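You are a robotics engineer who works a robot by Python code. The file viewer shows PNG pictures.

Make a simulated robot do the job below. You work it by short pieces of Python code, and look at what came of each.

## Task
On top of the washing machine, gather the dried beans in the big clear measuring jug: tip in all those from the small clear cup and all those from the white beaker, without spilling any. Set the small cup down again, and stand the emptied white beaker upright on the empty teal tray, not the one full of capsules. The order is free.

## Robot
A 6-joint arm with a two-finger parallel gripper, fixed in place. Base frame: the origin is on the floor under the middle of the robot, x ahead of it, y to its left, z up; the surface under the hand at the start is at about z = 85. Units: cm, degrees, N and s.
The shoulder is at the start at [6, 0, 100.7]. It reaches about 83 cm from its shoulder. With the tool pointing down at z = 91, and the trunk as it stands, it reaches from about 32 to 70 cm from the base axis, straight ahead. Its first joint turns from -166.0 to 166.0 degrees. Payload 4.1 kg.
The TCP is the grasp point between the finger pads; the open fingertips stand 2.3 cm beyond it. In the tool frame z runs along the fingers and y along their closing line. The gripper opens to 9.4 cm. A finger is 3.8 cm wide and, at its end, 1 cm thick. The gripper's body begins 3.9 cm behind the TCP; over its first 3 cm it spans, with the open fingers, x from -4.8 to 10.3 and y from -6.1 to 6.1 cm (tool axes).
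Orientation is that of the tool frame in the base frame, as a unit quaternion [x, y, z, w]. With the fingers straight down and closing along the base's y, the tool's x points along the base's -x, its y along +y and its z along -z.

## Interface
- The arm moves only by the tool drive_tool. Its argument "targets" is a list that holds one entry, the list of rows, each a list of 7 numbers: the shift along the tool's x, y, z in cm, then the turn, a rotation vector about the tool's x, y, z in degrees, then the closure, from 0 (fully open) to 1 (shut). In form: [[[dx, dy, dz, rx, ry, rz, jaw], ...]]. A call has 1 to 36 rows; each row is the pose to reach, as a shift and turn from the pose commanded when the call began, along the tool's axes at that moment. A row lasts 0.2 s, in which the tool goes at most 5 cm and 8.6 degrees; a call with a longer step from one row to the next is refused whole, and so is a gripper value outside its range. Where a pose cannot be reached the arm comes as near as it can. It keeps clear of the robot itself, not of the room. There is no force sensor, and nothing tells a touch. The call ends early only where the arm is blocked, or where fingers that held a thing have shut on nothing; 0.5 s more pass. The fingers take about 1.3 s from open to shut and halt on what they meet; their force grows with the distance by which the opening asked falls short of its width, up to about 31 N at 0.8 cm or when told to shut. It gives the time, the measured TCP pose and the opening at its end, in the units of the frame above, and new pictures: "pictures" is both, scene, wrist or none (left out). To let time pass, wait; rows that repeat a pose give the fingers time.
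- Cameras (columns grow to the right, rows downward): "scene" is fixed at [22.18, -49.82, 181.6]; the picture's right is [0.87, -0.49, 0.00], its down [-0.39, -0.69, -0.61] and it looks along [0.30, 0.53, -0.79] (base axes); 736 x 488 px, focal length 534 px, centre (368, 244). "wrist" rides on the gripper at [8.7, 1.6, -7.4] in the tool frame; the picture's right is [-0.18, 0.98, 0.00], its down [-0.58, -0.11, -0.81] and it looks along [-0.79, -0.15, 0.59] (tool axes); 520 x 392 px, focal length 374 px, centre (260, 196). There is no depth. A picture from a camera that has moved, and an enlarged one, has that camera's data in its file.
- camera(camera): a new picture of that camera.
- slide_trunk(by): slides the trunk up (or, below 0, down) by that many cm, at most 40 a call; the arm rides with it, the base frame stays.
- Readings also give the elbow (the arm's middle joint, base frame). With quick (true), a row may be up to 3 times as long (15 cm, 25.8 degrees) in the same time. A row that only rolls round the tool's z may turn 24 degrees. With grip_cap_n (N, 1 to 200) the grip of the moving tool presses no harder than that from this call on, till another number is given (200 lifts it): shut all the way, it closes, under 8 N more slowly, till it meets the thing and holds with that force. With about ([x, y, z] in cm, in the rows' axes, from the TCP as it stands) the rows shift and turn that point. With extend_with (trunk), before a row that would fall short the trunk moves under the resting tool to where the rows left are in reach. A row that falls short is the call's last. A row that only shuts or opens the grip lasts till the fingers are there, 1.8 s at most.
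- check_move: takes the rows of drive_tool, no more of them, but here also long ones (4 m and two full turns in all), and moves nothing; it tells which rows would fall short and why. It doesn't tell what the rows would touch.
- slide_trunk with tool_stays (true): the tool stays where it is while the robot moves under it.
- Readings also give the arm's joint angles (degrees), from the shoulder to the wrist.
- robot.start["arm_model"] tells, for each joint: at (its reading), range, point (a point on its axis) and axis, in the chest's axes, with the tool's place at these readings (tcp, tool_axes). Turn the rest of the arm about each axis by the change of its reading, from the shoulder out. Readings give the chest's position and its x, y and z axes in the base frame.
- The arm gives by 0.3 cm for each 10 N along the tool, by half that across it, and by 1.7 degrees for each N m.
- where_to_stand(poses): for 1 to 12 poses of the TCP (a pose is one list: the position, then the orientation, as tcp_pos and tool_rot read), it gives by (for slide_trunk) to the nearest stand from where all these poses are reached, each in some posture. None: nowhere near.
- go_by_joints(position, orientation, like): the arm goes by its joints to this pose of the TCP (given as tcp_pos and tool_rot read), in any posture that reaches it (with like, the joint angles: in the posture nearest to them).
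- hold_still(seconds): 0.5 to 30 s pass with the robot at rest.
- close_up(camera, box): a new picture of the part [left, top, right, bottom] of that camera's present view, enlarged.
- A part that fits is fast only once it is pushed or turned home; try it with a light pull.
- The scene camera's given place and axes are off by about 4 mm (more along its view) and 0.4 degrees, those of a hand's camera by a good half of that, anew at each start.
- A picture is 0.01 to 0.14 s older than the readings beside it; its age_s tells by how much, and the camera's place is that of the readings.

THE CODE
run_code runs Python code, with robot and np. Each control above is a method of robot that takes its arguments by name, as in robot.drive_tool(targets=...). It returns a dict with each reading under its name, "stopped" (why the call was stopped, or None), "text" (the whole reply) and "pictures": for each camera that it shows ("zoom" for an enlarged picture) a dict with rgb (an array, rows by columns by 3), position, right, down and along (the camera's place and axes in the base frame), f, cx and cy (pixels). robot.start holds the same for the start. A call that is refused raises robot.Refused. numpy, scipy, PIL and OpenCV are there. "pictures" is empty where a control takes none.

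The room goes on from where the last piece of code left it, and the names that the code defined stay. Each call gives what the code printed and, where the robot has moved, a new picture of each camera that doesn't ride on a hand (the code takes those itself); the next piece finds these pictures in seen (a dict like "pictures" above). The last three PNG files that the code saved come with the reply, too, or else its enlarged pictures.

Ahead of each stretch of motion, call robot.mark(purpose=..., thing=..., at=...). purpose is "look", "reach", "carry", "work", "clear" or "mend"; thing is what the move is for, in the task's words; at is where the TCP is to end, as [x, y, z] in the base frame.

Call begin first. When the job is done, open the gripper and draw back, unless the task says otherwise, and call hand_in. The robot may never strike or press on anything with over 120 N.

Request:
begin()

```text
The code runs in /workdir/runs/start0.
t: 0.0
tcp_pos: [32.56, 7.31, 128.1]
tool_rot: [0.001, 1.0, 0.0, 0.0]
gripper_width: 9.38
joint angles: [-15.4, -12.9, 0.0, 84.7, 0.0, 108.2, 15.4]
elbow: [2.94, -0.94, 131.96]
trunk travel left (down, up): [-43.7, 15.3]
chest position: [0.05, 0.01, 100.57]
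chest axes: [[1.0, 0.0, 0.0], [0.0, 1.0, -0.0001], [0.0, 0.0001, 1.0]]
at 0 s; pictures: scene
```

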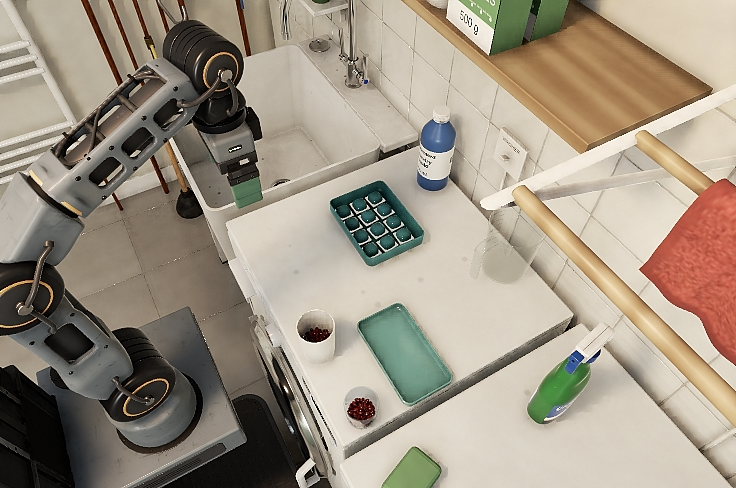

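```python
from PIL import Image
print(robot.start.keys()); print(robot.start['text']); print(robot.start['arm_model'])
def sv(p,name): Image.fromarray(p['rgb']).save(name)
w=robot.camera(camera='wrist'); print(w['text'])
w0=w['pictures']['wrist']; sv(w0,'w0.png')
print({k:v for k,v in w0.items() if k!='rgb'})
s0=robot.start['pictures']['scene']
print({k:v for k,v in s0.items() if k!='rgb'})
z1=robot.close_up(camera='scene',box=[280,290,470,450])['pictures']['zoom']; sv(z1,'z1.png')
z2=robot.close_up(camera='scene',box=[440,170,590,300])['pictures']['zoom']; sv(z2,'z2.png')
print({k:v for k,v in z2.items() if k!='rgb'}, z2['rgb'].shape)
```

```text
dict_keys(['stopped', 'text', 't', 'tcp_pos', 'tool_rot', 'gripper_width', 'joint angles', 'elbow', 'trunk travel left (down, up)', 'chest position', 'chest axes', 'pictures', 'arm_model'])
t: 0.0
tcp_pos: [32.56, 7.31, 128.1]
tool_rot: [0.001, 1.0, 0.0, 0.0]
gripper_width: 9.38
joint angles: [-15.4, -12.9, 0.0, 84.7, 0.0, 108.2, 15.4]
elbow: [2.94, -0.94, 131.96]
trunk travel left (down, up): [-43.7, 15.3]
chest position: [0.05, 0.01, 100.57]
chest axes: [[1.0, 0.0, 0.0], [0.0, 1.0, -0.0001], [0.0, 0.0001, 1.0]]
{'at': [-15.37, -12.87, 0.0, 84.68, -0.01, 108.19, 15.37], 'range': [[-164.0, 164.0], [-84.0, 118.0], [0.0, 0.0], [2.0, 147.0], [-164.0, 164.0], [-115.0, 115.0], [-172.0, 172.0]], 'point': [[6.0, -0.01, -16.08], [6.0, -0.01, 0.01], [3.99, -0.56, 9.14], [2.7, -0.92, 31.25], [11.49, 1.5, 38.05], [32.47, 7.27, 45.2], [32.47, 7.27, 38.2]], 'axis': [[0.0, 0.0001, -1.0], [-0.2651, 0.9642, 0.0001], [0.0, 0.0, 0.0], [-0.2651, 0.9642, 0.0001], [0.9161, 0.2518, 0.3121], [-0.265, 0.9642, 0.0], [0.0, 0.0, -1.0]], 'slides': [False, False, False, False, False, False, False], 'tcp': [32.47, 7.27, 27.5], 'tool_axes': [[-1.0, 0.0, 0.0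], [0.0, 1.0, 0.0], [0.0, 0.0, -1.0]]}
taken
{'position': array([ 23.82,   8.88, 135.63]), 'right': array([ 1.853e-01,  9.827e-01, -1.000e-04]), 'down': array([ 0.5816, -0.1096,  0.8061]), 'along': array([ 0.7921, -0.1494, -0.5918]), 'f': 374.5, 'cx': 260.0, 'cy': 196.0, 'age_s': 0.029}
{'position': array([ 22.18, -49.82, 181.6 ]), 'right': array([ 0.8721, -0.4894,  0.    ]), 'down': array([-0.3877, -0.6909, -0.6102]), 'along': array([ 0.2986,  0.5321, -0.7923]), 'f': 533.6, 'cx': 368.0, 'cy': 244.0, 'age_s': 0.096}
{'position': array([ 22.18, -49.82, 181.6 ]), 'right': array([ 0.8721, -0.4894,  0.    ]), 'down': array([-0.3877, -0.6909, -0.6102]), 'along': array([ 0.2986,  0.5321, -0.7923]), 'f': 2003.1, 'cx': -183.8, 'cy': 277.8, 'age_s': 0.096} (488, 736, 3)
at 0 s; pictures: w0.png, z1.png, z2.png
```

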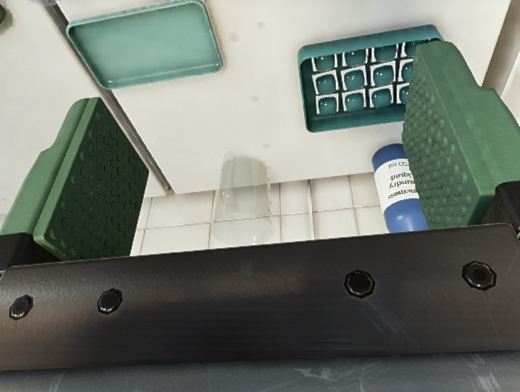

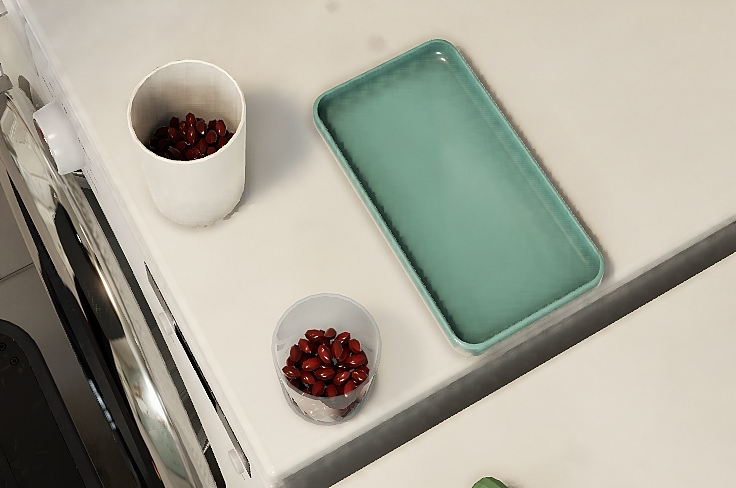

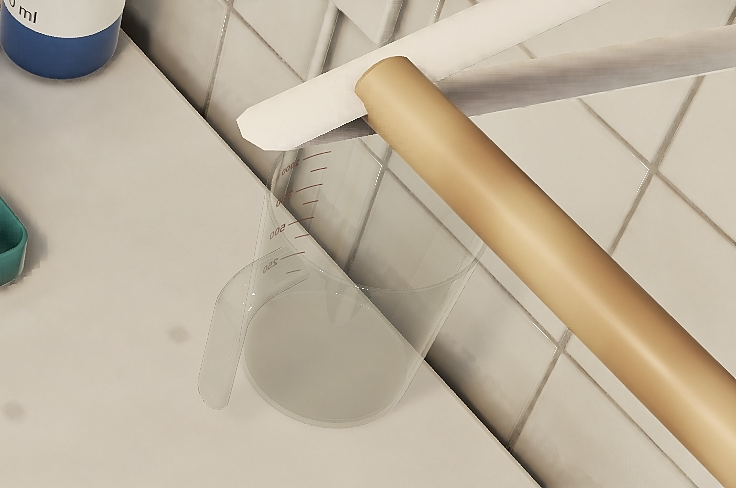

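```python
def ray(p,u,v):
    d=p['along']+p['right']*(u-p['cx'])/p['f']+p['down']*(v-p['cy'])/p['f']
    return d/np.linalg.norm(d)
def hit(p,u,v,z):
    d=ray(p,u,v); return p['position']+d*(z-p['position'][2])/d[2]
def proj(p,X):
    X=np.atleast_2d(X)-p['position']
    z=X@p['along']
    return np.stack([p['cx']+p['f']*(X@p['right'])/z,p['cy']+p['f']*(X@p['down'])/z],1)
def tri(obs):
    A=np.zeros((3,3));b=np.zeros(3)
    for p,u,v in obs:
        d=ray(p,u,v);M=np.eye(3)-np.outer(d,d);A+=M;b+=M@p['position']
    X=np.linalg.solve(A,b)
    return X,[np.linalg.norm(np.cross(X-p['position'],ray(p,u,v))) for p,u,v in obs]
def zoom(cam,box,name=None):
    z=robot.close_up(camera=cam,box=box)['pictures']['zoom']
    if name: sv(z,name)
    return z
np.set_printoptions(precision=2,suppress=True)
zb=zoom('scene',[270,300,370,370],'zb.png')
zc=zoom('scene',[315,375,405,435],'zc.png')
zwj=zoom('wrist',[170,135,320,255],'zwj.png')
for n,(u,v) in dict(c1=(227,222),c2=(344,448),c3=(573,315),c4=(418,146)).items(): print(n,hit(s0,u,v,85))
```

```text
c1 [32.77 37.05 85.  ]
c2 [ 32.65 -22.51  85.  ]
c3 [ 86.55 -21.93  85.  ]
c4 [86.3  37.25 85.  ]
at 0 s; pictures: zb.png, zc.png, zwj.png
```

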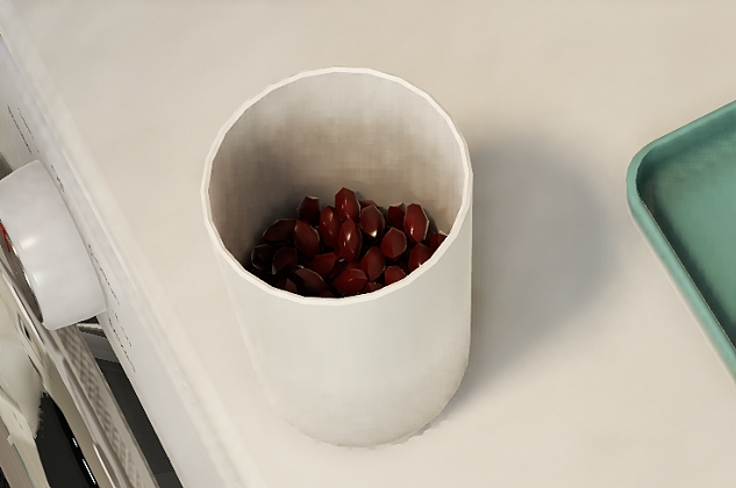

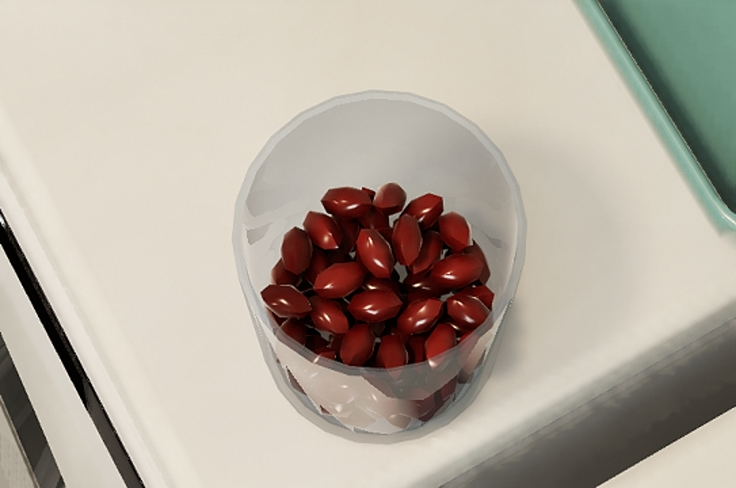

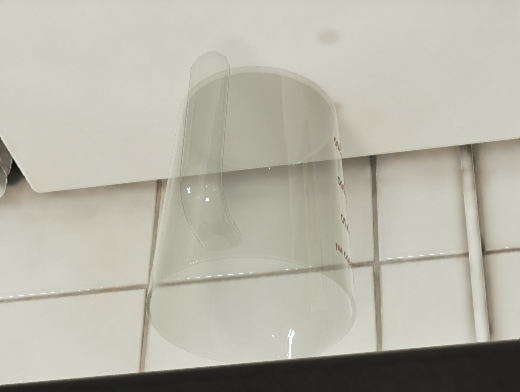

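```python
from scipy.optimize import least_squares
print('spot',tri([(z2,179,334),(zwj,329,37)]))
print('corner',tri([(s0,573,315),(zwj,36,192)]))
def circ(c,r,z,n=360):
    a=np.linspace(0,2*np.pi,n); return np.stack([c[0]+r*np.cos(a),c[1]+r*np.sin(a),np.full(n,z)],1)
def fitc(p,pts,z):
    P=np.array([hit(p,u,v,z) for u,v in pts])[:,:2]
    r=least_squares(lambda q:np.linalg.norm(P-q[:2],axis=1)-q[2],[*P.mean(0),3]); return r.x,np.abs(r.fun).max()
b_rim=[(335,67),(202,195),(472,185),(325,304),(245,106),(430,98),(240,275),(430,267)]
b_base=[(365,448),(300,430),(270,400),(430,425),(462,385),(400,442),(330,443)]
c_rim=[(378,90),(233,235),(526,230),(375,371),(280,127),(480,130),(280,335),(480,329)]
c_base=[(380,443),(320,428),(285,395),(440,430),(480,395)]
print('b base',fitc(zb,b_base,85))
for z in (93,94,95,96,97): print(z,fitc(zb,b_rim,z))
print('c base',fitc(zc,c_base,85))
for z in (90,91,92,93): print(z,fitc(zc,c_rim,z))
j_base=[(244,352),(260,394),(290,418),(335,428),(380,417),(405,392)]
j_rim=[(270,200),(280,238),(310,268),(350,286),(390,291),(440,282),(475,258)]
jw_base=[(190,100),(230,68),(260,66),(300,73),(330,98)]
jw_rim=[(147,305),(160,278),(200,261),(250,256),(300,264),(340,285),(356,315),(340,345),(165,340),(200,357)]
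print('j base',fitc(z2,j_base,85),fitc(zwj,jw_base,85))
for z in (98,99,100,101,102,103): print(z,fitc(z2,j_rim,z),fitc(zwj,jw_rim,z))
for u,v in [(314,100),(445,36),(610,272),(468,358)]: print('tray',hit(z1,u,v,87))
```

```text
spot (array([74.96,  0.4 , 85.81]), [np.float64(0.03877494506742631), np.float64(0.03877494506743212)])
corner (array([ 86.32, -22.01,  85.57]), [np.float64(0.14233516658513548), np.float64(0.14233516658514303)])
b base (array([37.24, -3.4 ,  3.01]), np.float64(0.03240119232217076))
93 (array([37.47, -2.49,  3.6 ]), np.float64(0.03867902458634154))
94 (array([37.3 , -3.03,  3.56]), np.float64(0.038242466779346174))
95 (array([37.13, -3.56,  3.52]), np.float64(0.03780590893071878))
96 (array([36.96, -4.09,  3.48]), np.float64(0.03736935110294759))
97 (array([36.78, -4.63,  3.44]), np.float64(0.036932793246994944))
c base (array([ 38.28, -18.82,   2.73]), np.float64(0.020386614131620462))
90 (array([ 38.37, -18.56,   3.14]), np.float64(0.05309785308481452))
91 (array([ 38.19, -18.9 ,   3.11]), np.float64(0.05251818219622084))
92 (array([ 38.01, -19.24,   3.07]), np.float64(0.0519385113084212))
93 (array([ 37.84, -19.59,   3.04]), np.float64(0.05135884043108829))
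j base (array([81.76, -5.02,  4.79]), np.float64(0.06626440673152345)) (array([82.05, -5.22,  4.67]), np.float64(0.08084850981685854))
98 (array([82.4 , -4.33,  5.74]), np.float64(0.1027531225376821)) (array([84.96, -6.15,  6.29]), np.float64(0.2058076296049327))
99 (array([81.68, -4.87,  5.67]), np.float64(0.10152401801909328)) (array([83.33, -5.75,  6.12]), np.float64(0.20033838621509936))
100 (array([80.96, -5.41,  5.6 ]), np.float64(0.10029491363117238)) (array([81.71, -5.35,  5.96]), np.float64(0.19486914280242829))
101 (array([80.24, -5.96,  5.53]), np.float64(0.099065809705559)) (array([80.08, -4.95,  5.79]), np.float64(0.1893998989265535))
102 (array([79.52, -6.5 ,  5.46]), np.float64(0.09783670596056204)) (array([78.46, -4.55,  5.62]), np.float64(0.18393065561473332))
103 (array([78.8 , -7.05,  5.4 ]), np.float64(0.09660760197331353)) (array([76.83, -4.15,  5.45]), np.float64(0.17846141265266002))
tray [46.18 -2.66 87.  ]
tray [56.27 -2.69 87.  ]
tray [ 56.3  -22.06  87.  ]
tray [ 45.85 -22.38  87.  ]
at 0 s; pictures: none, as the robot has not moved
```

```python
zg=zoom('scene',[150,80,330,220],'zg.png')
zr=zoom('scene',[440,20,736,300],'zr.png')
za=zoom('scene',[0,0,380,300],'za.png')
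# wall position from tile crossing / cable
for x in (88,90,92):
    d=ray(s0,712,90); print(x, s0['position']+d*(x-s0['position'][0])/d[0])
for z in (130,135,140,145): print(z,hit(s0,588,146,z),hit(s0,712,90,z),hit(s0,483,205,z),hit(s0,736,90,z))
```

```text
88 [ 88.   -21.67 139.9 ]
90 [ 90.   -20.82 138.64]
92 [ 92.   -19.96 137.37]
130 [ 77.51 -15.14 130.  ] [103.64 -14.98 130.  ] [ 57.71 -16.89 130.  ] [106.92 -16.83 130.  ]
135 [ 72.15 -18.5  135.  ] [ 95.74 -18.36 135.  ] [ 54.27 -20.08 135.  ] [ 98.71 -20.02 135.  ]
140 [ 66.78 -21.86 140.  ] [ 87.85 -21.74 140.  ] [ 50.83 -23.27 140.  ] [ 90.5  -23.22 140.  ]
145 [ 61.42 -25.22 145.  ] [ 79.96 -25.11 145.  ] [ 47.38 -26.46 145.  ] [ 82.29 -26.42 145.  ]
at 0 s; pictures: zg.png, zr.png, za.png
```

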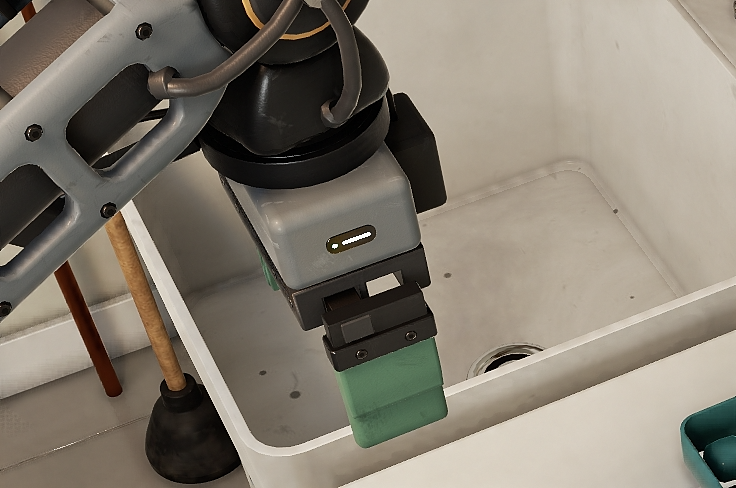

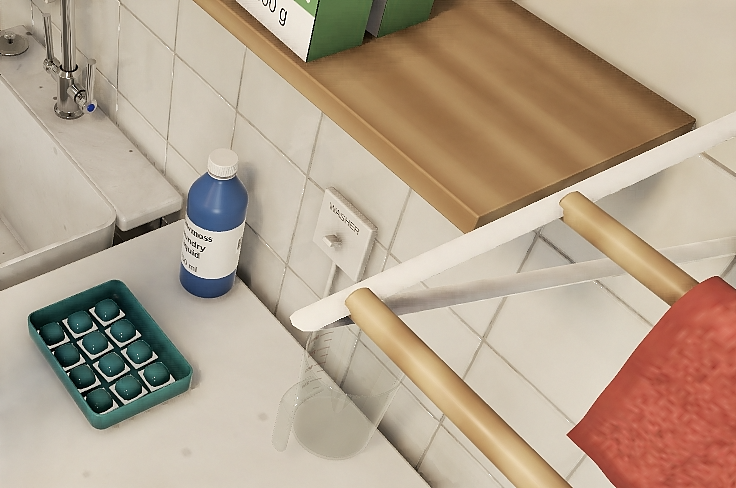

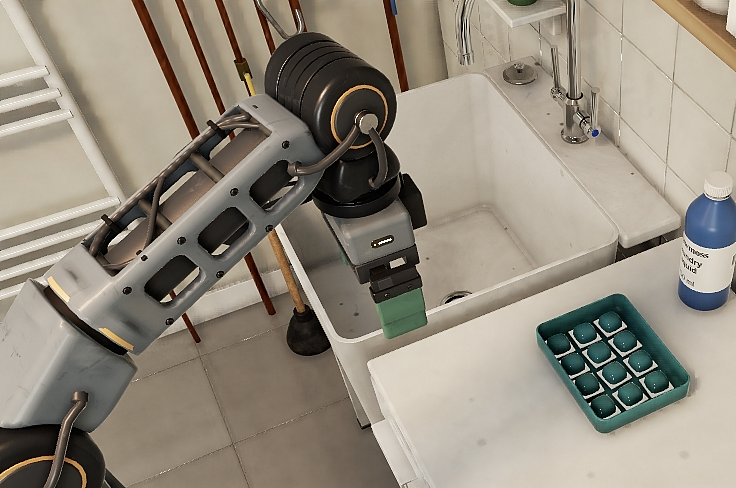

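```python
from scipy.spatial.transform import Rotation as Rot, Slerp
P0=np.array(robot.start['tcp_pos']);R0=Rot.from_quat(robot.start['tool_rot']).as_matrix()
def hit_tool(p,u,v,ax,val,P=P0,R=R0):
    o=R.T@(p['position']-P); d=R.T@ray(p,u,v); return o+d*(val-o[ax])/d[ax]
for n,u,v in [('rail bl',304,330),('rail br',431,285)]: print(n,hit_tool(zg,u,v,2,-3.9))
for n,u,v in [('tip l',359,449),('tip r',448,415)]: print(n,hit_tool(zg,u,v,2,2.3))
for n,u,v in [('rail tl',293,294),('rail tr',424,248),('body tl',270,215),('body tr',408,178)]: print(n,hit_tool(zg,u,v,1,-5.3))
for n,u,v in [('fb l',333,372),('fb r',438,334),('fb tl',325,318),('fb tr',423,292)]: print(n,hit_tool(zg,u,v,1,-6.1))
for n,u,v in [('box',446,202),('box',436,135),('box',405,94)]: print(n,hit_tool(zg,u,v,0,-4.8))
for n,u,v in [('rail',10,266),('rail',510,224)]: print(n,hit_tool(w0,u,v,2,-3.9))
for n,u,v in [('f',98,98),('f',149,172),('f',33,238)]: print(n,hit_tool(w0,u,v,1,-4.7))
for n,u,v in [('f',418,45),('f',402,135),('f',470,222)]: print(n,hit_tool(w0,u,v,1,4.7))
am=robot.start['arm_model']
AT=np.array(am['at']);PT=np.array(am['point']);AX=np.array(am['axis']);RNG=np.array(am['range'])
J=[0,1,3,4,5,6]
def fk(q,cz=100.57,full=False):
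    R=np.eye(3);t=np.array([0.05,0.01,cz]);pts=[]
    for j in J:
        pts.append(R@PT[j]+t)
        Rj=Rot.from_rotvec(AX[j]/np.linalg.norm(AX[j])*np.radians(q[j]-AT[j])).as_matrix()
        t=t+R@(PT[j]-Rj@PT[j]);R=R@Rj
    P=R@np.array(am['tcp'])+t;RR=R@np.array(am['tool_axes']).T
    return (P,RR,pts) if full else (P,RR)
def ik(P,R,q0,cz=100.57):
    def f(x):
        q=np.zeros(7);q[J]=x;p,r=fk(q,cz)
        return np.r_[p-P,20*Rot.from_matrix(r@R.T).as_rotvec()]
    s=least_squares(f,np.array(q0,float)[J],method='lm');q=np.zeros(7);q[J]=s.x
    return q,np.linalg.norm(s.fun)
def toolR(yaw,pitch,roll=0):
    # pitch below horizontal; roll 0: camera beneath
    return (Rot.from_euler('z',yaw,degrees=True)*Rot.from_euler('y',90+pitch,degrees=True)*Rot.from_euler('z',roll,degrees=True)).as_matrix()
print(toolR(0,90))
for cz in (100.57,108,115):
  for ph in (30,45,55,65):
    print(cz,ph,ik(np.array([37,-3.5,92]),toolR(-6,ph),[6,20,0,130,0,-20,0],cz),ik(np.array([38,-18.8,89.5]),toolR(-30,ph),[30,20,0,130,0,-20,0],cz)[0])
```

```text
rail bl [ 2.74 -4.54 -3.9 ]
rail br [-2.32 -4.6  -3.9 ]
tip l [ 2.15 -5.39  2.3 ]
tip r [-1.65 -5.41  2.3 ]
rail tl [ 2.85 -5.3  -6.44]
rail tr [-2.2 -5.3 -6.4]
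body tl [  2.81  -5.3  -10.17]
body tr [-2.18 -5.3  -9.73]
fb l [ 2.39 -6.1  -2.89]
fb r [-1.82 -6.1  -2.83]
fb tl [ 2.11 -6.1  -5.57]
fb tr [-1.61 -6.1  -5.12]
box [-4.8   0.18 -3.33]
box [-4.8  -0.36 -7.09]
box [-4.8   3.03 -6.72]
rail [ 2.33 -5.23 -3.9 ]
rail [ 2.2   4.97 -3.9 ]
f [ 2.31 -4.7   1.68]
f [-1.39 -4.7   1.78]
f [ 2.57 -4.7  -3.38]
f [2.31 4.7  1.76]
f [-1.21  4.7   1.85]
f [ 1.31  4.7  -3.27]
[[-1.  0.  0.]
 [ 0.  1.  0.]
 [-0.  0. -1.]]
100.57 30 (array([  6.92,  -2.4 ,   0.  , 165.03,  -1.17, -42.63,   0.4 ]), np.float64(4.1656127884110457e-14)) [ 30.83  12.59   0.   153.87  -0.99 -46.47   0.27]
100.57 45 (array([  6.78,  -8.81,   0.  , 159.1 ,  -2.08, -15.3 ,   1.45]), np.float64(4.5774740622869376e-14)) [ 30.73   6.75   0.   148.69  -1.48 -20.45   0.87]
100.57 55 (array([  6.68,  -9.06,   0.  , 153.95,  74.91,   0.4 , -75.47]), np.float64(1.8651029615931108e-14)) [ 30.67   5.88   0.   143.82  -4.64  -4.72   4.08]
100.57 65 (array([  6.61,  -7.14,   0.  , 148.27,   1.06,  13.86,  -1.59]), np.float64(1.4978329641196135e-14)) [ 30.61   6.96   0.   138.2    1.49   9.84  -2.02]
108 30 (array([  6.92,  25.17,   0.  , 162.2 ,  -0.86, -67.37,  -0.13]), np.float64(3.3640768593618175e-14)) [ 30.83  33.08   0.   150.22  -0.8  -63.3   -0.05]
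108 45 (array([  6.78,  13.62,   0.  , 159.26,  -0.9 , -37.89,   0.16]), np.float64(3.5625503965692493e-14)) [ 30.74  24.63   0.   147.4   -0.86 -37.03   0.17]
108 55 (array([  6.69,   9.84,   0.  , 155.37,  -1.14, -20.22,   0.5 ]), np.float64(2.991917941521318e-14)) [ 30.67  21.69   0.   143.66  -1.1  -20.36   0.48]
108 65 (array([  6.61,   8.9 ,   0.  , 150.46,  -3.37,  -4.36,   2.81]), np.float64(6.552939233283009e-14)) [ 30.61  20.89   0.   138.81  -3.11  -4.71   2.55]
115 30 (array([  6.92,  47.79,   0.  , 155.04,  -0.8 , -82.82,  -0.36]), np.float64(1.287337475287128e-13)) [ 30.83  50.88   0.   143.32  -0.75 -74.21  -0.21]
115 45 (array([  6.78,  35.54,   0.  , 154.75,  -0.67, -55.29,  -0.17]), np.float64(3.619324391914042e-14)) [ 30.74  41.77   0.   142.56  -0.68 -49.33  -0.07]
115 55 (array([  6.69,  29.8 ,   0.  , 152.37,  -0.66, -37.17,  -0.05]), np.float64(1.613325849115115e-14)) [ 30.67  37.65   0.   140.02  -0.71 -32.67   0.05]
115 65 (array([  6.62,  26.6 ,   0.  , 148.55,  -0.75, -20.15,   0.15]), np.float64(3.041413147104971e-14)) [ 30.61  35.47   0.   136.08  -0.9  -16.55   0.31]
at 0 s; pictures: none, as the robot has not moved
```

```python
print('handle end',tri([(z2,213,407),(zwj,210,53)]))
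print('handle root',tri([(z2,292,262),(zwj,220,245)]))
print('handle knee',tri([(z2,232,297),(zwj,203,205)]))
print('mark1000',tri([(z2,290,167),(zwj,348,258)]))
for x in (87,88,89,90,91,92):
    o=[]
    for p,u,v in [(zwj,376,262),(zwj,148,287),(zwj,478,252),(z2,388,160),(z2,545,370),(z2,326,40),(zr,333,240)]:
        d=ray(p,u,v); o.append((p['position']+d*(x-p['position'][0])/d[0])[1:])
    print(x,*o)
def smooth(t): return t*t*(3-2*t)
def simpath(poses,q0,cz=100.57,every=1):
    q=np.array(q0,float);out=[]
    for i,(P,R) in enumerate(poses):
        q,e=ik(P,R,q,cz);out.append(q)
        if every and (i%every==0 or i==len(poses)-1):
            pts=fk(q,cz,True)[2]; print(i,P,q[J].round(0),round(e,2),'elb',pts[2].round(0),'wr',pts[4].round(0))
    return np.array(out)
def lin(Pa,Ra,Pb,Rb,n):
    s=Slerp([0,1],Rot.from_matrix([Ra,Rb]))
    return [(np.array(Pa)+(np.array(Pb)-Pa)*t,s(t).as_matrix()) for t in np.linspace(0,1,n+1)[1:]]
q0=robot.start['joint angles']
Rg=toolR(-75,20,180)
qs=simpath(lin(P0,R0,np.array([35,5,97]),Rg,8)+lin(np.array([35,5,97]),Rg,np.array([37,-3,92]),Rg,2),q0)
def pourR(phi,beta,az,th):
    # pour to the left; p azimuth az
    Rup=toolR(az-beta,phi,180)
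    ax=np.array([-np.sin(np.radians(az)),np.cos(np.radians(az)),0])
    return Rot.from_rotvec(ax*np.radians(th)).as_matrix()@Rup
ps=lin(np.array([37,-3,92]),Rg,np.array([80,-10,104]),pourR(20,75,70,50),8)+[(np.array([80,-9,106]),pourR(20,75,75,t)) for t in range(60,140,10)]
qs=simpath(ps,qs[-1])
```

```text
handle end (array([72.31, -5.97, 88.36]), [np.float64(0.0873104118085253), np.float64(0.08731041180853102)])
handle root (array([75.46, -5.7 , 99.28]), [np.float64(0.09701799642260146), np.float64(0.09701799642260579)])
handle knee (array([71.66, -5.77, 99.16]), [np.float64(0.32243044820790595), np.float64(0.3224304482078999)])
mark1000 (array([80.37,  0.43, 97.75]), [np.float64(0.007392567382247647), np.float64(0.007392567382256967)])
87 [ 1.2  93.83] [-13.49  93.95] [ 7.5  93.87] [-0.61 95.63] [-14.89  92.68] [ 6.19 99.24] [  7.63 104.73]
88 [ 1.07 93.17] [-13.84  93.29] [ 7.48 93.2 ] [ 0.15 94.31] [-14.36  91.31] [ 7.05 97.97] [  8.52 103.54]
89 [ 0.95 92.51] [-14.2   92.63] [ 7.46 92.54] [ 0.91 92.98] [-13.82  89.94] [ 7.92 96.7 ] [  9.4  102.35]
90 [ 0.83 91.84] [-14.55  91.97] [ 7.44 91.88] [ 1.67 91.65] [-13.28  88.57] [ 8.78 95.43] [ 10.29 101.17]
91 [ 0.71 91.18] [-14.91  91.31] [ 7.42 91.22] [ 2.43 90.33] [-12.74  87.2 ] [ 9.65 94.16] [11.18 99.98]
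92 [ 0.59 90.52] [-15.26  90.65] [ 7.39 90.56] [ 3.19 89.  ] [-12.2   85.82] [10.51 92.89] [12.06 98.8 ]
0 [ 32.87   7.02 124.21] [-19. -11.  90.  -7. 108.   6.] 0.0 elb [  4.  -1. 132.] wr [ 34.  10. 142.]
1 [ 33.17   6.73 120.32] [-22.  -9.  97. -14. 107.  -3.] 0.0 elb [  5.  -1. 132.] wr [ 36.  12. 137.]
2 [ 33.48   6.44 116.44] [-26.  -7. 103. -21. 105. -10.] 0.0 elb [  6.  -0. 132.] wr [ 36.  15. 132.]
3 [ 33.78   6.15 112.55] [-29.  -4. 110. -28. 102. -17.] 0.0 elb [  7.   1. 132.] wr [ 36.  17. 126.]
4 [ 34.09   5.87 108.66] [-32.  -1. 116. -35.  98. -22.] 0.0 elb [  9.   2. 132.] wr [ 36.  19. 121.]
5 [ 34.39   5.58 104.78] [-35.   4. 122. -42.  94. -25.] 0.0 elb [ 11.   3. 132.] wr [ 35.  20. 115.]
6 [ 34.7    5.29 100.89] [-38.   9. 128. -50.  89. -28.] 0.0 elb [ 13.   5. 131.] wr [ 33.  21. 109.]
7 [35.  5. 97.] [-41.  15. 133. -58.  86. -28.] 0.0 elb [ 15.   8. 130.] wr [ 31.  21. 103.]
8 [36.   1.  94.5] [-34.  17. 137. -65.  80. -25.] 0.0 elb [ 17.   7. 129.] wr [ 32.  17. 101.]
9 [37. -3. 92.] [-26.  21. 139. -73.  75. -21.] 0.0 elb [ 19.   6. 128.] wr [33. 13. 98.]
0 [42.38 -3.88 93.5 ] [-21.  22. 133. -82.  74. -32.] 0.0 elb [ 20.   6. 128.] wr [36. 12. 99.]
1 [47.75 -4.75 95.  ] [-17.  24. 127. -90.  70. -44.] 0.0 elb [ 21.   5. 128.] wr [ 40.  10. 100.]
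2 [53.12 -5.62 96.5 ] [-13.  25. 120. -98.  65. -56.] 0.0 elb [ 22.   4. 127.] wr [ 44.   9. 101.]
3 [58.5 -6.5 98. ] [  -9.   28.  112. -103.   58.  -68.] 0.0 elb [ 24.   3. 127.] wr [ 48.   7. 103.]
4 [63.88 -7.38 99.5 ] [  -6.   31.  103. -106.   49.  -81.] 0.0 elb [ 25.   2. 125.] wr [ 52.   4. 105.]
5 [ 69.25  -8.25 101.  ] [  -2.   35.   92. -106.   40.  -96.] 0.0 elb [ 27.   1. 124.] wr [ 56.   2. 107.]
6 [ 74.62  -9.12 102.5 ] [   0.   41.   77.  -97.   30. -117.] 0.0 elb [ 29.  -0. 122.] wr [ 61.  -0. 109.]
7 [ 80. -10. 104.] [   3.   50.   57.  -69.   23. -156.] 0.0 elb [ 32.  -1. 118.] wr [ 66.  -3. 111.]
8 [ 80  -9 106] [   2.   49.   57.  -70.   24. -167.] 0.0 elb [ 32.  -1. 118.] wr [ 65.  -2. 113.]
9 [ 80  -9 106] [   1.   50.   56.  -77.   28. -169.] 0.0 elb [ 32.  -0. 118.] wr [ 66.  -1. 112.]
10 [ 80  -9 106] [  -0.   51.   56.  -84.   32. -172.] 0.0 elb [ 33.   0. 118.] wr [ 66.   0. 111.]
11 [ 80  -9 106] [  -1.   52.   56.  -90.   35. -175.] 0.0 elb [ 33.   0. 117.] wr [ 66.   1. 110.]
12 [ 80  -9 106] [  -2.   53.   56.  -97.   39. -178.] 0.0 elb [ 33.   1. 116.] wr [ 66.   2. 109.]
13 [ 80  -9 106] [  -2.   54.   56. -103.   42. -181.] 0.0 elb [ 33.   1. 116.] wr [ 66.   2. 108.]
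14 [ 80  -9 106] [  -2.   55.   56. -109.   45. -185.] 0.0 elb [ 34.   1. 115.] wr [ 66.   2. 107.]
15 [ 80  -9 106] [  -2.   56.   57. -115.   48. -189.] 0.0 elb [ 34.   1. 115.] wr [ 66.   2. 105.]
at 0 s; pictures: none, as the robot has not moved
```

```python
def boxpts(x,y,z,s=0.5):
    g=np.meshgrid(*[np.linspace(a,b,max(2,int(abs(b-a)/s)+1)) for a,b in (x,y,z)]);return np.stack([k.ravel() for k in g],1)
def gripper(w):
    cr=np.array([-0.18,0.98,0]);cd=np.array([-0.58,-0.11,-0.81]);ca=np.array([-0.79,-0.15,0.59])
    c=boxpts((-2.6,2.6),(-2.2,2.2),(-2.5,0.3))@np.array([cr,cd,ca])+[8.7,1.6,-7.4]
    return dict(body=boxpts((-2.6,2.6),(-5.3,5.3),(-10.7,-3.9)),box=boxpts((-4.8,-2.5),(-3,3),(-9,-3.9)),
      fing=np.vstack([boxpts((-1.9,1.9),(s*w/2,s*(w/2+1.3)),(-2.9,2.3)) for s in (1,-1)]+[boxpts((-2.1,2.1),(s*w/2,s*(w/2+1.4)),(-5.5,-2.9)) for s in (1,-1)]),
      cam=np.vstack([c,boxpts((2.5,10),(-2,3.5),(-11.5,-9.3))]),fl=boxpts((-3.5,3.5),(-3.5,3.5),(-20,-10.7),1))
def cuppts(r0,r1,H):
    return np.vstack([circ([0,0],r1+(r0-r1)*t,-H*t,36) for t in np.linspace(0,1,15)])  # origin at rim centre
JUG=np.array([81.2,-5.3,100.2]);JR=5.75
def jugdist(X):
    d=X-JUG; r=np.hypot(d[:,0],d[:,1]); zz=np.minimum(d[:,2],0); rr=JR+zz*0.065
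    dw=np.hypot(r-rr,np.maximum(d[:,2],0))
    lo=np.array([-10.3,-1.9,-12]);hi=np.array([-5.5,0.9,-0.5])
    dh=np.linalg.norm(np.maximum(0,np.maximum(lo-d,d-hi)),axis=1)
    return np.minimum(dw,dh).min()
class G: pass
def mk(phi,e,h,r0,r1,H):
    g=G();g.phi,g.e,g.h,g.r0,g.r1,g.H=phi,e,h,r0,r1,H;return g
def cup_pose(g,beta,az,th,lip):
    # returns TCP pose, and cup pose (rim centre, rotation) for tilt th toward azimuth az, with the lip at lip
    ax=np.array([-np.sin(np.radians(az)),np.cos(np.radians(az)),0])
    C=Rot.from_rotvec(ax*np.radians(th)).as_matrix()@Rot.from_euler('z',az-beta,degrees=True).as_matrix()
    rim=np.array(lip)-C@(g.r1*np.array([np.cos(np.radians(beta)),np.sin(np.radians(beta)),0]))
    return rim+C@np.array([-g.e,0,-g.h]),C@toolR(0,g.phi,180)
def cup_of(g,P,R):
    C=R@toolR(0,g.phi,180).T; return P+C@np.array([g.e,0,g.h]),C
def clear(g,P,R):
    rim,C=cup_of(g,P,R); cp=cuppts(g.r0,g.r1,g.H)@C.T+rim
    o={k:round(float(jugdist(v@R.T+P)),1) for k,v in gripper(2*g.r1-0.1).items()}
    o['cup']=round(float(jugdist(cp)),1);o['xmax']=round(float(cp[:,0].max()),1);return o
gb=mk(15,0.7,2.8,3.0,3.55,9.6); gc=mk(22,0.3,2.3,2.73,3.1,6.1)
for g,beta,az in ((gb,80,88),(gc,75,92)):
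    q=np.array([2,49,0,57,-110,24,-120.])
    for th in range(40,150,10):
        p=np.array([np.cos(np.radians(az)),np.sin(np.radians(az)),0])
        hh=np.interp(th,[40,60,80,100,140],[6.5,4.2,2.7,2.3,2.8])
        P,R=cup_pose(g,beta,az,th,JUG-1.6*p+[0,0,hh]); q,e=ik(P,R,q)
        print(th,P,q[J].round(0),clear(g,P,R))
```

```text
40 [ 80.29 -11.48 106.92] [  10.   47.   61.  -88.   -6. -135.] {'body': 3.0, 'box': 4.4, 'fing': 2.4, 'cam': 10.6, 'fl': 7.0, 'cup': 1.4, 'xmax': 84.6}
50 [ 80.3  -11.38 106.56] [   9.   47.   62.  -40.   -2. -193.] {'body': 2.6, 'box': 4.4, 'fing': 1.4, 'cam': 9.6, 'fl': 6.6, 'cup': 1.8, 'xmax': 84.6}
60 [ 80.31 -11.13 106.18] [   8.   47.   64.   28.   -5. -270.] {'body': 2.2, 'box': 4.2, 'fing': 0.5, 'cam': 8.4, 'fl': 6.2, 'cup': 1.9, 'xmax': 84.6}
70 [ 80.32 -10.76 106.14] [   7.   47.   64.   42.   -9. -292.] {'body': 2.0, 'box': 4.2, 'fing': 0.5, 'cam': 7.6, 'fl': 5.8, 'cup': 2.1, 'xmax': 84.6}
80 [ 80.34 -10.27 106.03] [   6.   47.   65.   44.  -14. -304.] {'body': 1.6, 'box': 4.2, 'fing': 0.6, 'cam': 6.7, 'fl': 5.3, 'cup': 2.2, 'xmax': 84.7}
90 [ 80.36  -9.67 106.37] [   4.   47.   66.   45.  -18. -314.] {'body': 1.6, 'box': 4.6, 'fing': 1.1, 'cam': 6.1, 'fl': 4.9, 'cup': 2.7, 'xmax': 84.7}
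100 [ 80.38  -8.99 106.6 ] [   3.   48.   66.   44.  -22. -322.] {'body': 1.3, 'box': 4.9, 'fing': 1.6, 'cam': 4.8, 'fl': 4.3, 'cup': 3.2, 'xmax': 84.7}
110 [ 80.41  -8.25 107.03] [   2.   48.   66.   42.  -26. -329.] {'body': 1.3, 'box': 5.5, 'fing': 1.9, 'cam': 3.7, 'fl': 3.9, 'cup': 3.9, 'xmax': 84.7}
120 [ 80.43  -7.46 107.33] [   1.   48.   67.   39.  -30. -336.] {'body': 1.3, 'box': 6.1, 'fing': 1.9, 'cam': 2.7, 'fl': 3.4, 'cup': 4.4, 'xmax': 84.8}
130 [ 80.46  -6.66 107.49] [   1.   49.   67.   36.  -34. -343.] {'body': 1.4, 'box': 6.6, 'fing': 2.0, 'cam': 2.1, 'fl': 2.9, 'cup': 4.6, 'xmax': 84.8}
140 [ 80.49  -5.86 107.5 ] [   0.   50.   67.   33.  -37. -349.] {'body': 1.5, 'box': 7.0, 'fing': 2.1, 'cam': 1.6, 'fl': 2.4, 'cup': 4.7, 'xmax': 84.8}
40 [ 81.1  -10.82 106.98] [  10.   50.   51. -154.  -17.  -73.] {'body': 3.7, 'box': 4.7, 'fing': 2.7, 'cam': 11.6, 'fl': 8.4, 'cup': 2.1, 'xmax': 84.4}
50 [ 81.1  -10.71 106.51] [   9.   50.   53. -171.  -12.  -65.] {'body': 3.0, 'box': 4.6, 'fing': 1.7, 'cam': 10.4, 'fl': 7.7, 'cup': 1.9, 'xmax': 84.4}
60 [ 81.09 -10.49 106.  ] [   7.   49.   56. -202.   -9.  -42.] {'body': 2.4, 'box': 4.2, 'fing': 0.8, 'cam': 9.1, 'fl': 7.0, 'cup': 1.9, 'xmax': 84.4}
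70 [ 81.08 -10.16 105.85] [   6.   49.   57. -243.  -10.  -10.] {'body': 2.1, 'box': 4.1, 'fing': 0.5, 'cam': 8.1, 'fl': 6.5, 'cup': 2.1, 'xmax': 84.4}
80 [ 81.06  -9.72 105.63] [   4.   49.   59. -272.  -13.   10.] {'body': 1.6, 'box': 3.9, 'fing': 0.5, 'cam': 7.0, 'fl': 5.8, 'cup': 2.2, 'xmax': 84.4}
90 [ 81.05  -9.21 105.88] [   3.   49.   60. -286.  -18.   16.] {'body': 1.5, 'box': 4.2, 'fing': 1.0, 'cam': 5.6, 'fl': 5.2, 'cup': 2.8, 'xmax': 84.3}
100 [ 81.03  -8.62 106.03] [   2.   50.   61. -297.  -23.   17.] {'body': 1.1, 'box': 4.5, 'fing': 1.5, 'cam': 4.2, 'fl': 4.4, 'cup': 3.2, 'xmax': 84.3}
110 [ 81.    -7.98 106.4 ] [   1.   50.   62. -304.  -28.   15.] {'body': 0.9, 'box': 5.0, 'fing': 1.8, 'cam': 3.1, 'fl': 3.9, 'cup': 3.9, 'xmax': 84.3}
120 [ 80.98  -7.31 106.65] [   0.   51.   63. -310.  -33.   13.] {'body': 0.7, 'box': 5.4, 'fing': 1.7, 'cam': 2.2, 'fl': 3.3, 'cup': 4.4, 'xmax': 84.3}
130 [ 80.96  -6.63 106.79] [  -1.   52.   63. -316.  -37.    9.] {'body': 0.6, 'box': 5.8, 'fing': 1.6, 'cam': 1.7, 'fl': 2.7, 'cup': 4.7, 'xmax': 84.3}
140 [ 80.93  -5.95 106.8 ] [  -1.   53.   64. -322.  -42.    5.] {'body': 0.4, 'box': 6.0, 'fing': 1.5, 'cam': 1.1, 'fl': 2.1, 'cup': 4.8, 'xmax': 84.3}
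at 0 s; pictures: none, as the robot has not moved
```

```python
CP=P0.copy();CR=toolR(0,90);LAST=robot.start
def rows_of(poses,jaw):
    jw=np.broadcast_to(jaw,len(poses))
    return [[*map(float,CR.T@(P-CP)),*map(float,np.degrees(Rot.from_matrix(CR.T@R).as_rotvec())),float(j)] for (P,R),j in zip(poses,jw)]
def steps(poses):
    a=[(CP,CR)]+list(poses)
    return max(np.linalg.norm(x[0]-y[0]) for x,y in zip(a,a[1:])),max(np.degrees(Rot.from_matrix(x[1].T@y[1]).magnitude()) for x,y in zip(a,a[1:]))
def go(poses,jaw,**k):
    global CP,CR,LAST
    r=robot.drive_tool(targets=[rows_of(poses,jaw)],**k);LAST=r
    CP,CR=np.array(poses[-1][0],float),poses[-1][1]
    Rm=Rot.from_quat(r['tool_rot']).as_matrix()
    print(r['text']);print('stopped',r['stopped'],'err',np.array(r['tcp_pos'])-CP,np.degrees(Rot.from_matrix(Rm@CR.T).as_rotvec()))
    return r
def trap(n,a=0.25):
    t=(np.arange(n)+0.5)/n;v=np.minimum(1,np.minimum(t,1-t)/a);v=np.sin(v*np.pi/2);return np.cumsum(v)/v.sum()
def bez(pts,t):
    p=np.array(pts,float)
    while len(p)>1:p=p[:-1]*(1-t)+p[1:]*t
    return p[0]
def curve(pts,Rb,n,a=0.25):
    s=Slerp([0,1],Rot.from_matrix([CR,Rb]))
    return [(bez([CP]+list(pts),t),s(min(t,1)).as_matrix()) for t in trap(n,a)]
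BK=np.array([37.15,-3.6]);YB=-72
db=np.array([np.cos(np.radians(YB)),np.sin(np.radians(YB)),0])
Rgb=toolR(YB,15,180)
pre=np.array([*BK,99.5])-7.7*db
ps=curve([[33,8,108],pre],Rgb,22)
print(pre,steps(ps));simpath(ps,q0,every=5)
c=robot.check_move(targets=[rows_of(ps,0)]);print(c['text'])
```

```text
[34.77  3.72 99.5 ] (np.float64(1.980960686325467), np.float64(6.901353565907755))
0 [ 32.57   7.32 127.78] [-16. -13.  85.  -0. 108.  15.] 0.0 elb [  3.  -1. 132.] wr [ 33.   7. 145.]
5 [ 32.82   7.37 119.73] [-23. -10.  98. -13. 106.   1.] 0.0 elb [  4.  -1. 132.] wr [ 35.  13. 136.]
10 [ 33.33   6.76 110.9 ] [-31.  -3. 112. -29. 101. -13.] 0.0 elb [  8.   1. 132.] wr [ 36.  18. 124.]
15 [ 34.05   5.38 103.86] [-38.   5. 126. -47.  94. -24.] 0.0 elb [ 11.   4. 131.] wr [ 33.  21. 112.]
20 [34.74  3.79 99.63] [-40.  11. 136. -63.  89. -30.] 0.0 elb [ 13.   6. 131.] wr [ 30.  20. 104.]
21 [34.77  3.72 99.5 ] [-40.  11. 136. -63.  89. -30.] 0.0 elb [ 13.   6. 131.] wr [ 29.  20. 104.]
every row is in reach
at 0 s; pictures: scene
```

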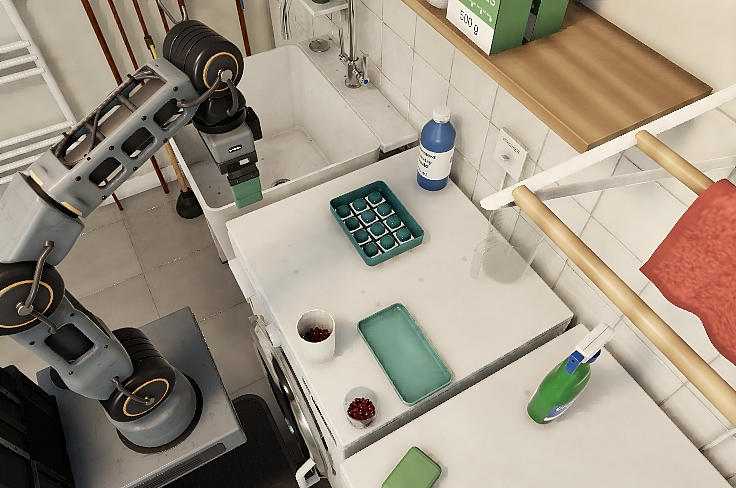

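```python
robot.mark(purpose='reach',thing='white beaker',at=[36.9,-2.9,92.2])
r=go(ps,0,pictures='wrist');w1=r['pictures']['wrist'];sv(w1,'w1.png')
zw1=zoom('wrist',[110,0,410,250],'zw1.png')
zg1=zoom('scene',[190,170,390,380],'zg1.png');POSE1=(np.array(r['tcp_pos']),Rot.from_quat(r['tool_rot']).as_matrix())
```

```text
t: 4.8
tcp_pos: [34.62, 3.69, 99.5]
tool_rot: [0.643, -0.466, 0.492, 0.357]
gripper_width: 9.38
joint angles: [-40.5, 11.0, 0.0, 136.6, -63.2, 88.7, -29.8]
elbow: [13.2, 6.31, 130.59]
joints allow a turn about the tool's z of: [200.0, -140.0]
trunk travel left (down, up): [-43.7, 15.3]
chest position: [0.04, 0.01, 100.57]
chest axes: [[1.0, 0.0, 0.0001], [0.0, 1.0, -0.0001], [-0.0001, 0.0001, 1.0]]
stopped None err [-0.15 -0.03  0.  ] [0.12 0.07 0.11]
at 5 s; pictures: scene, w1.png, zw1.png, zg1.png
```

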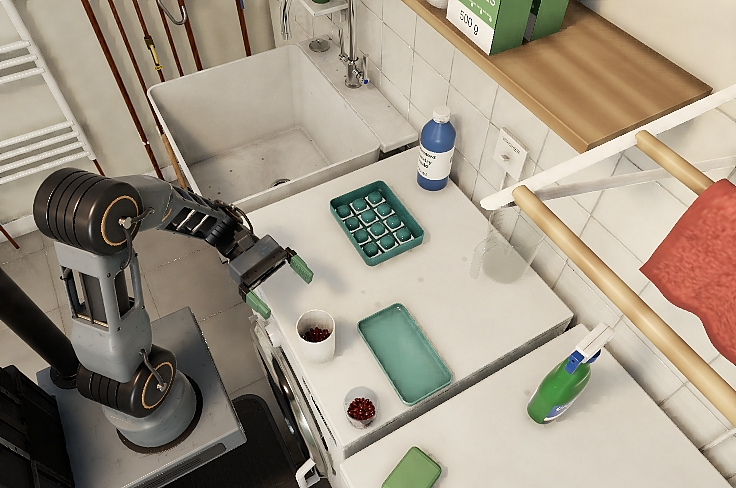

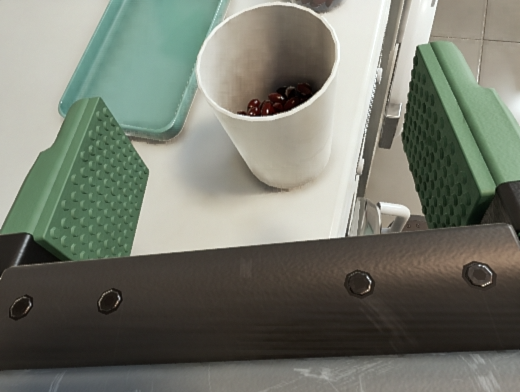

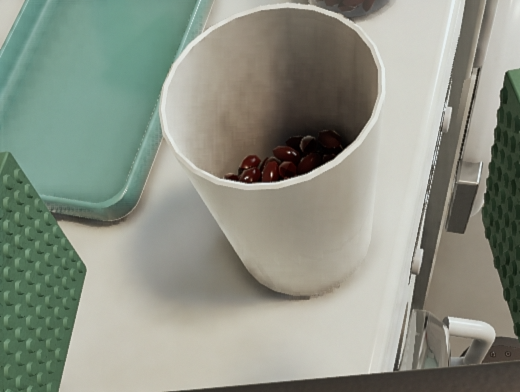

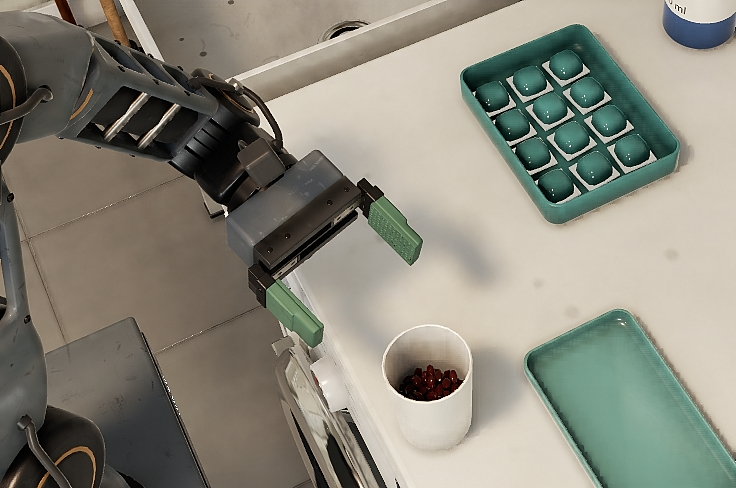

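```python
bw_rim=[(285,3),(160,108),(385,80),(255,189),(200,35),(350,22),(185,165),(340,160),(300,183),(375,118)]
bw_base=[(255,277),(280,293),(305,296),(335,286),(360,264)]
for z in (94,94.5,95,95.5,96): print(z,fitc(zb,b_rim,z),fitc(zw1,bw_rim,z))
for z in (84.5,85,85.5,86): print(z,fitc(zb,b_base,z),fitc(zw1,bw_base,z))
P,R=POSE1
for t in [(1.9,4.7,2.3),(-1.9,4.7,2.3),(1.9,-4.7,2.3),(-1.9,-4.7,2.3),(2.5,5.1,-3.9),(2.5,-5.1,-3.9)]:
    print(t,proj(zg1,P+R@t),proj(w1,P+R@t))
zg2=zoom('scene',[220,220,340,330],'zg2.png')
from PIL import ImageDraw
im=Image.fromarray(zg2['rgb']);d=ImageDraw.Draw(im)
for t in [(1.9,4.7,2.3),(-1.9,4.7,2.3),(1.9,-4.7,2.3),(-1.9,-4.7,2.3),(2.5,5.1,-3.9),(2.5,-5.1,-3.9),(8.7,1.6,-7.4)]:
    u,v=proj(zg2,P+R@t)[0];d.ellipse([u-2,v-2,u+2,v+2],fill='red')
im.save('zg2.png')
```

```text
94 (array([37.3 , -3.03,  3.56]), np.float64(0.038242466779346174)) (array([37.61, -4.99,  3.86]), np.float64(0.04598278058106997))
94.5 (array([37.21, -3.29,  3.54]), np.float64(0.03802418785385253)) (array([37.41, -4.58,  3.74]), np.float64(0.044530387090381485))
95 (array([37.13, -3.56,  3.52]), np.float64(0.03780590893071878)) (array([37.22, -4.17,  3.62]), np.float64(0.043077993389368796))
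95.5 (array([37.04, -3.83,  3.5 ]), np.float64(0.037587630013274254)) (array([37.02, -3.77,  3.49]), np.float64(0.04162559980833436))
96 (array([36.96, -4.09,  3.48]), np.float64(0.03736935110294759)) (array([36.82, -3.36,  3.37]), np.float64(0.040173206220760704))
84.5 (array([37.32, -3.16,  3.03]), np.float64(0.03256890060887985)) (array([37.3 , -4.39,  3.09]), np.float64(0.038701760791418405))
85 (array([37.24, -3.4 ,  3.01]), np.float64(0.03240119232217076)) (array([37.18, -4.15,  3.03]), np.float64(0.037937809784337695))
85.5 (array([37.16, -3.64,  3.  ]), np.float64(0.032233484404950996)) (array([37.06, -3.9 ,  2.97]), np.float64(0.037173858580390906))
86 (array([37.09, -3.88,  2.98]), np.float64(0.0320657762690022)) (array([36.95, -3.66,  2.91]), np.float64(0.03640990735065053))
(1.9, 4.7, 2.3) [[329.1  328.59]] [[405.07  47.33]]
(-1.9, 4.7, 2.3) [[327.26 345.18]] [[392.28 140.24]]
(1.9, -4.7, 2.3) [[419.78 251.92]] [[102.65  95.82]]
(-1.9, -4.7, 2.3) [[415.03 270.34]] [[151.26 170.5 ]]
(2.5, 5.1, -3.9) [[269.76 271.64]] [[514.58 216.25]]
(2.5, -5.1, -3.9) [[370.09 191.82]] [[ -1.15 263.75]]
at 5 s; pictures: zg2.png
```

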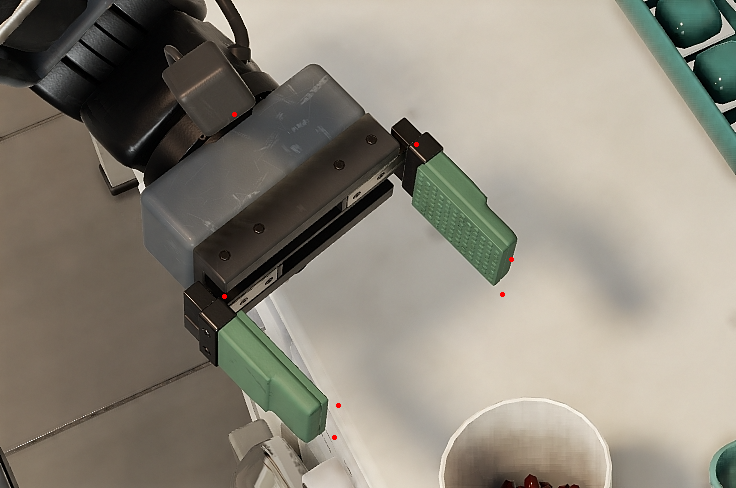

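```python
for a,b in [((224,289),(512,223)),((407,155),(8,266))]:
    X,e=tri([(zg2,*a),(w1,*b)]);print(R.T@(X-P),e)
BK=np.array([37.1,-3.97]); gb=mk(15,0.6,2.9,3.0,3.55,9.8)
Pgb=np.array([*BK,92.35])-0.6*db
ps=curve([Pgb-4*db+[0,0,1],Pgb],Rgb,9,0.4)
r=go(ps+[ps[-1]],[0]*9+[1],grip_cap_n=15,pictures='wrist')
w2=r['pictures']['wrist'];sv(w2,'w2.png')
zg3=zoom('scene',[260,270,380,380],'zg3.png')
```

```text
[ 2.64  4.94 -4.11] [np.float64(0.008453880695335298), np.float64(0.008453880695332766)]
[ 2.49 -4.64 -3.91] [np.float64(0.1828918285179977), np.float64(0.18289182851799535)]
t: 8.4
tcp_pos: [36.88, -3.44, 92.4]
tool_rot: [0.643, -0.466, 0.492, 0.357]
gripper_width: 6.74
joint angles: [-26.6, 22.5, 0.0, 140.4, -77.3, 78.1, -17.2]
elbow: [19.75, 6.81, 128.05]
joints allow a turn about the tool's z of: [190.0, -150.0]
trunk travel left (down, up): [-43.7, 15.3]
chest position: [0.05, 0.01, 100.57]
chest axes: [[1.0, 0.0, 0.0], [0.0, 1.0, -0.0001], [0.0, 0.0001, 1.0]]
stopped None err [-0.03 -0.04  0.05] [0.12 0.07 0.11]
at 8 s; pictures: scene, w2.png, zg3.png
```

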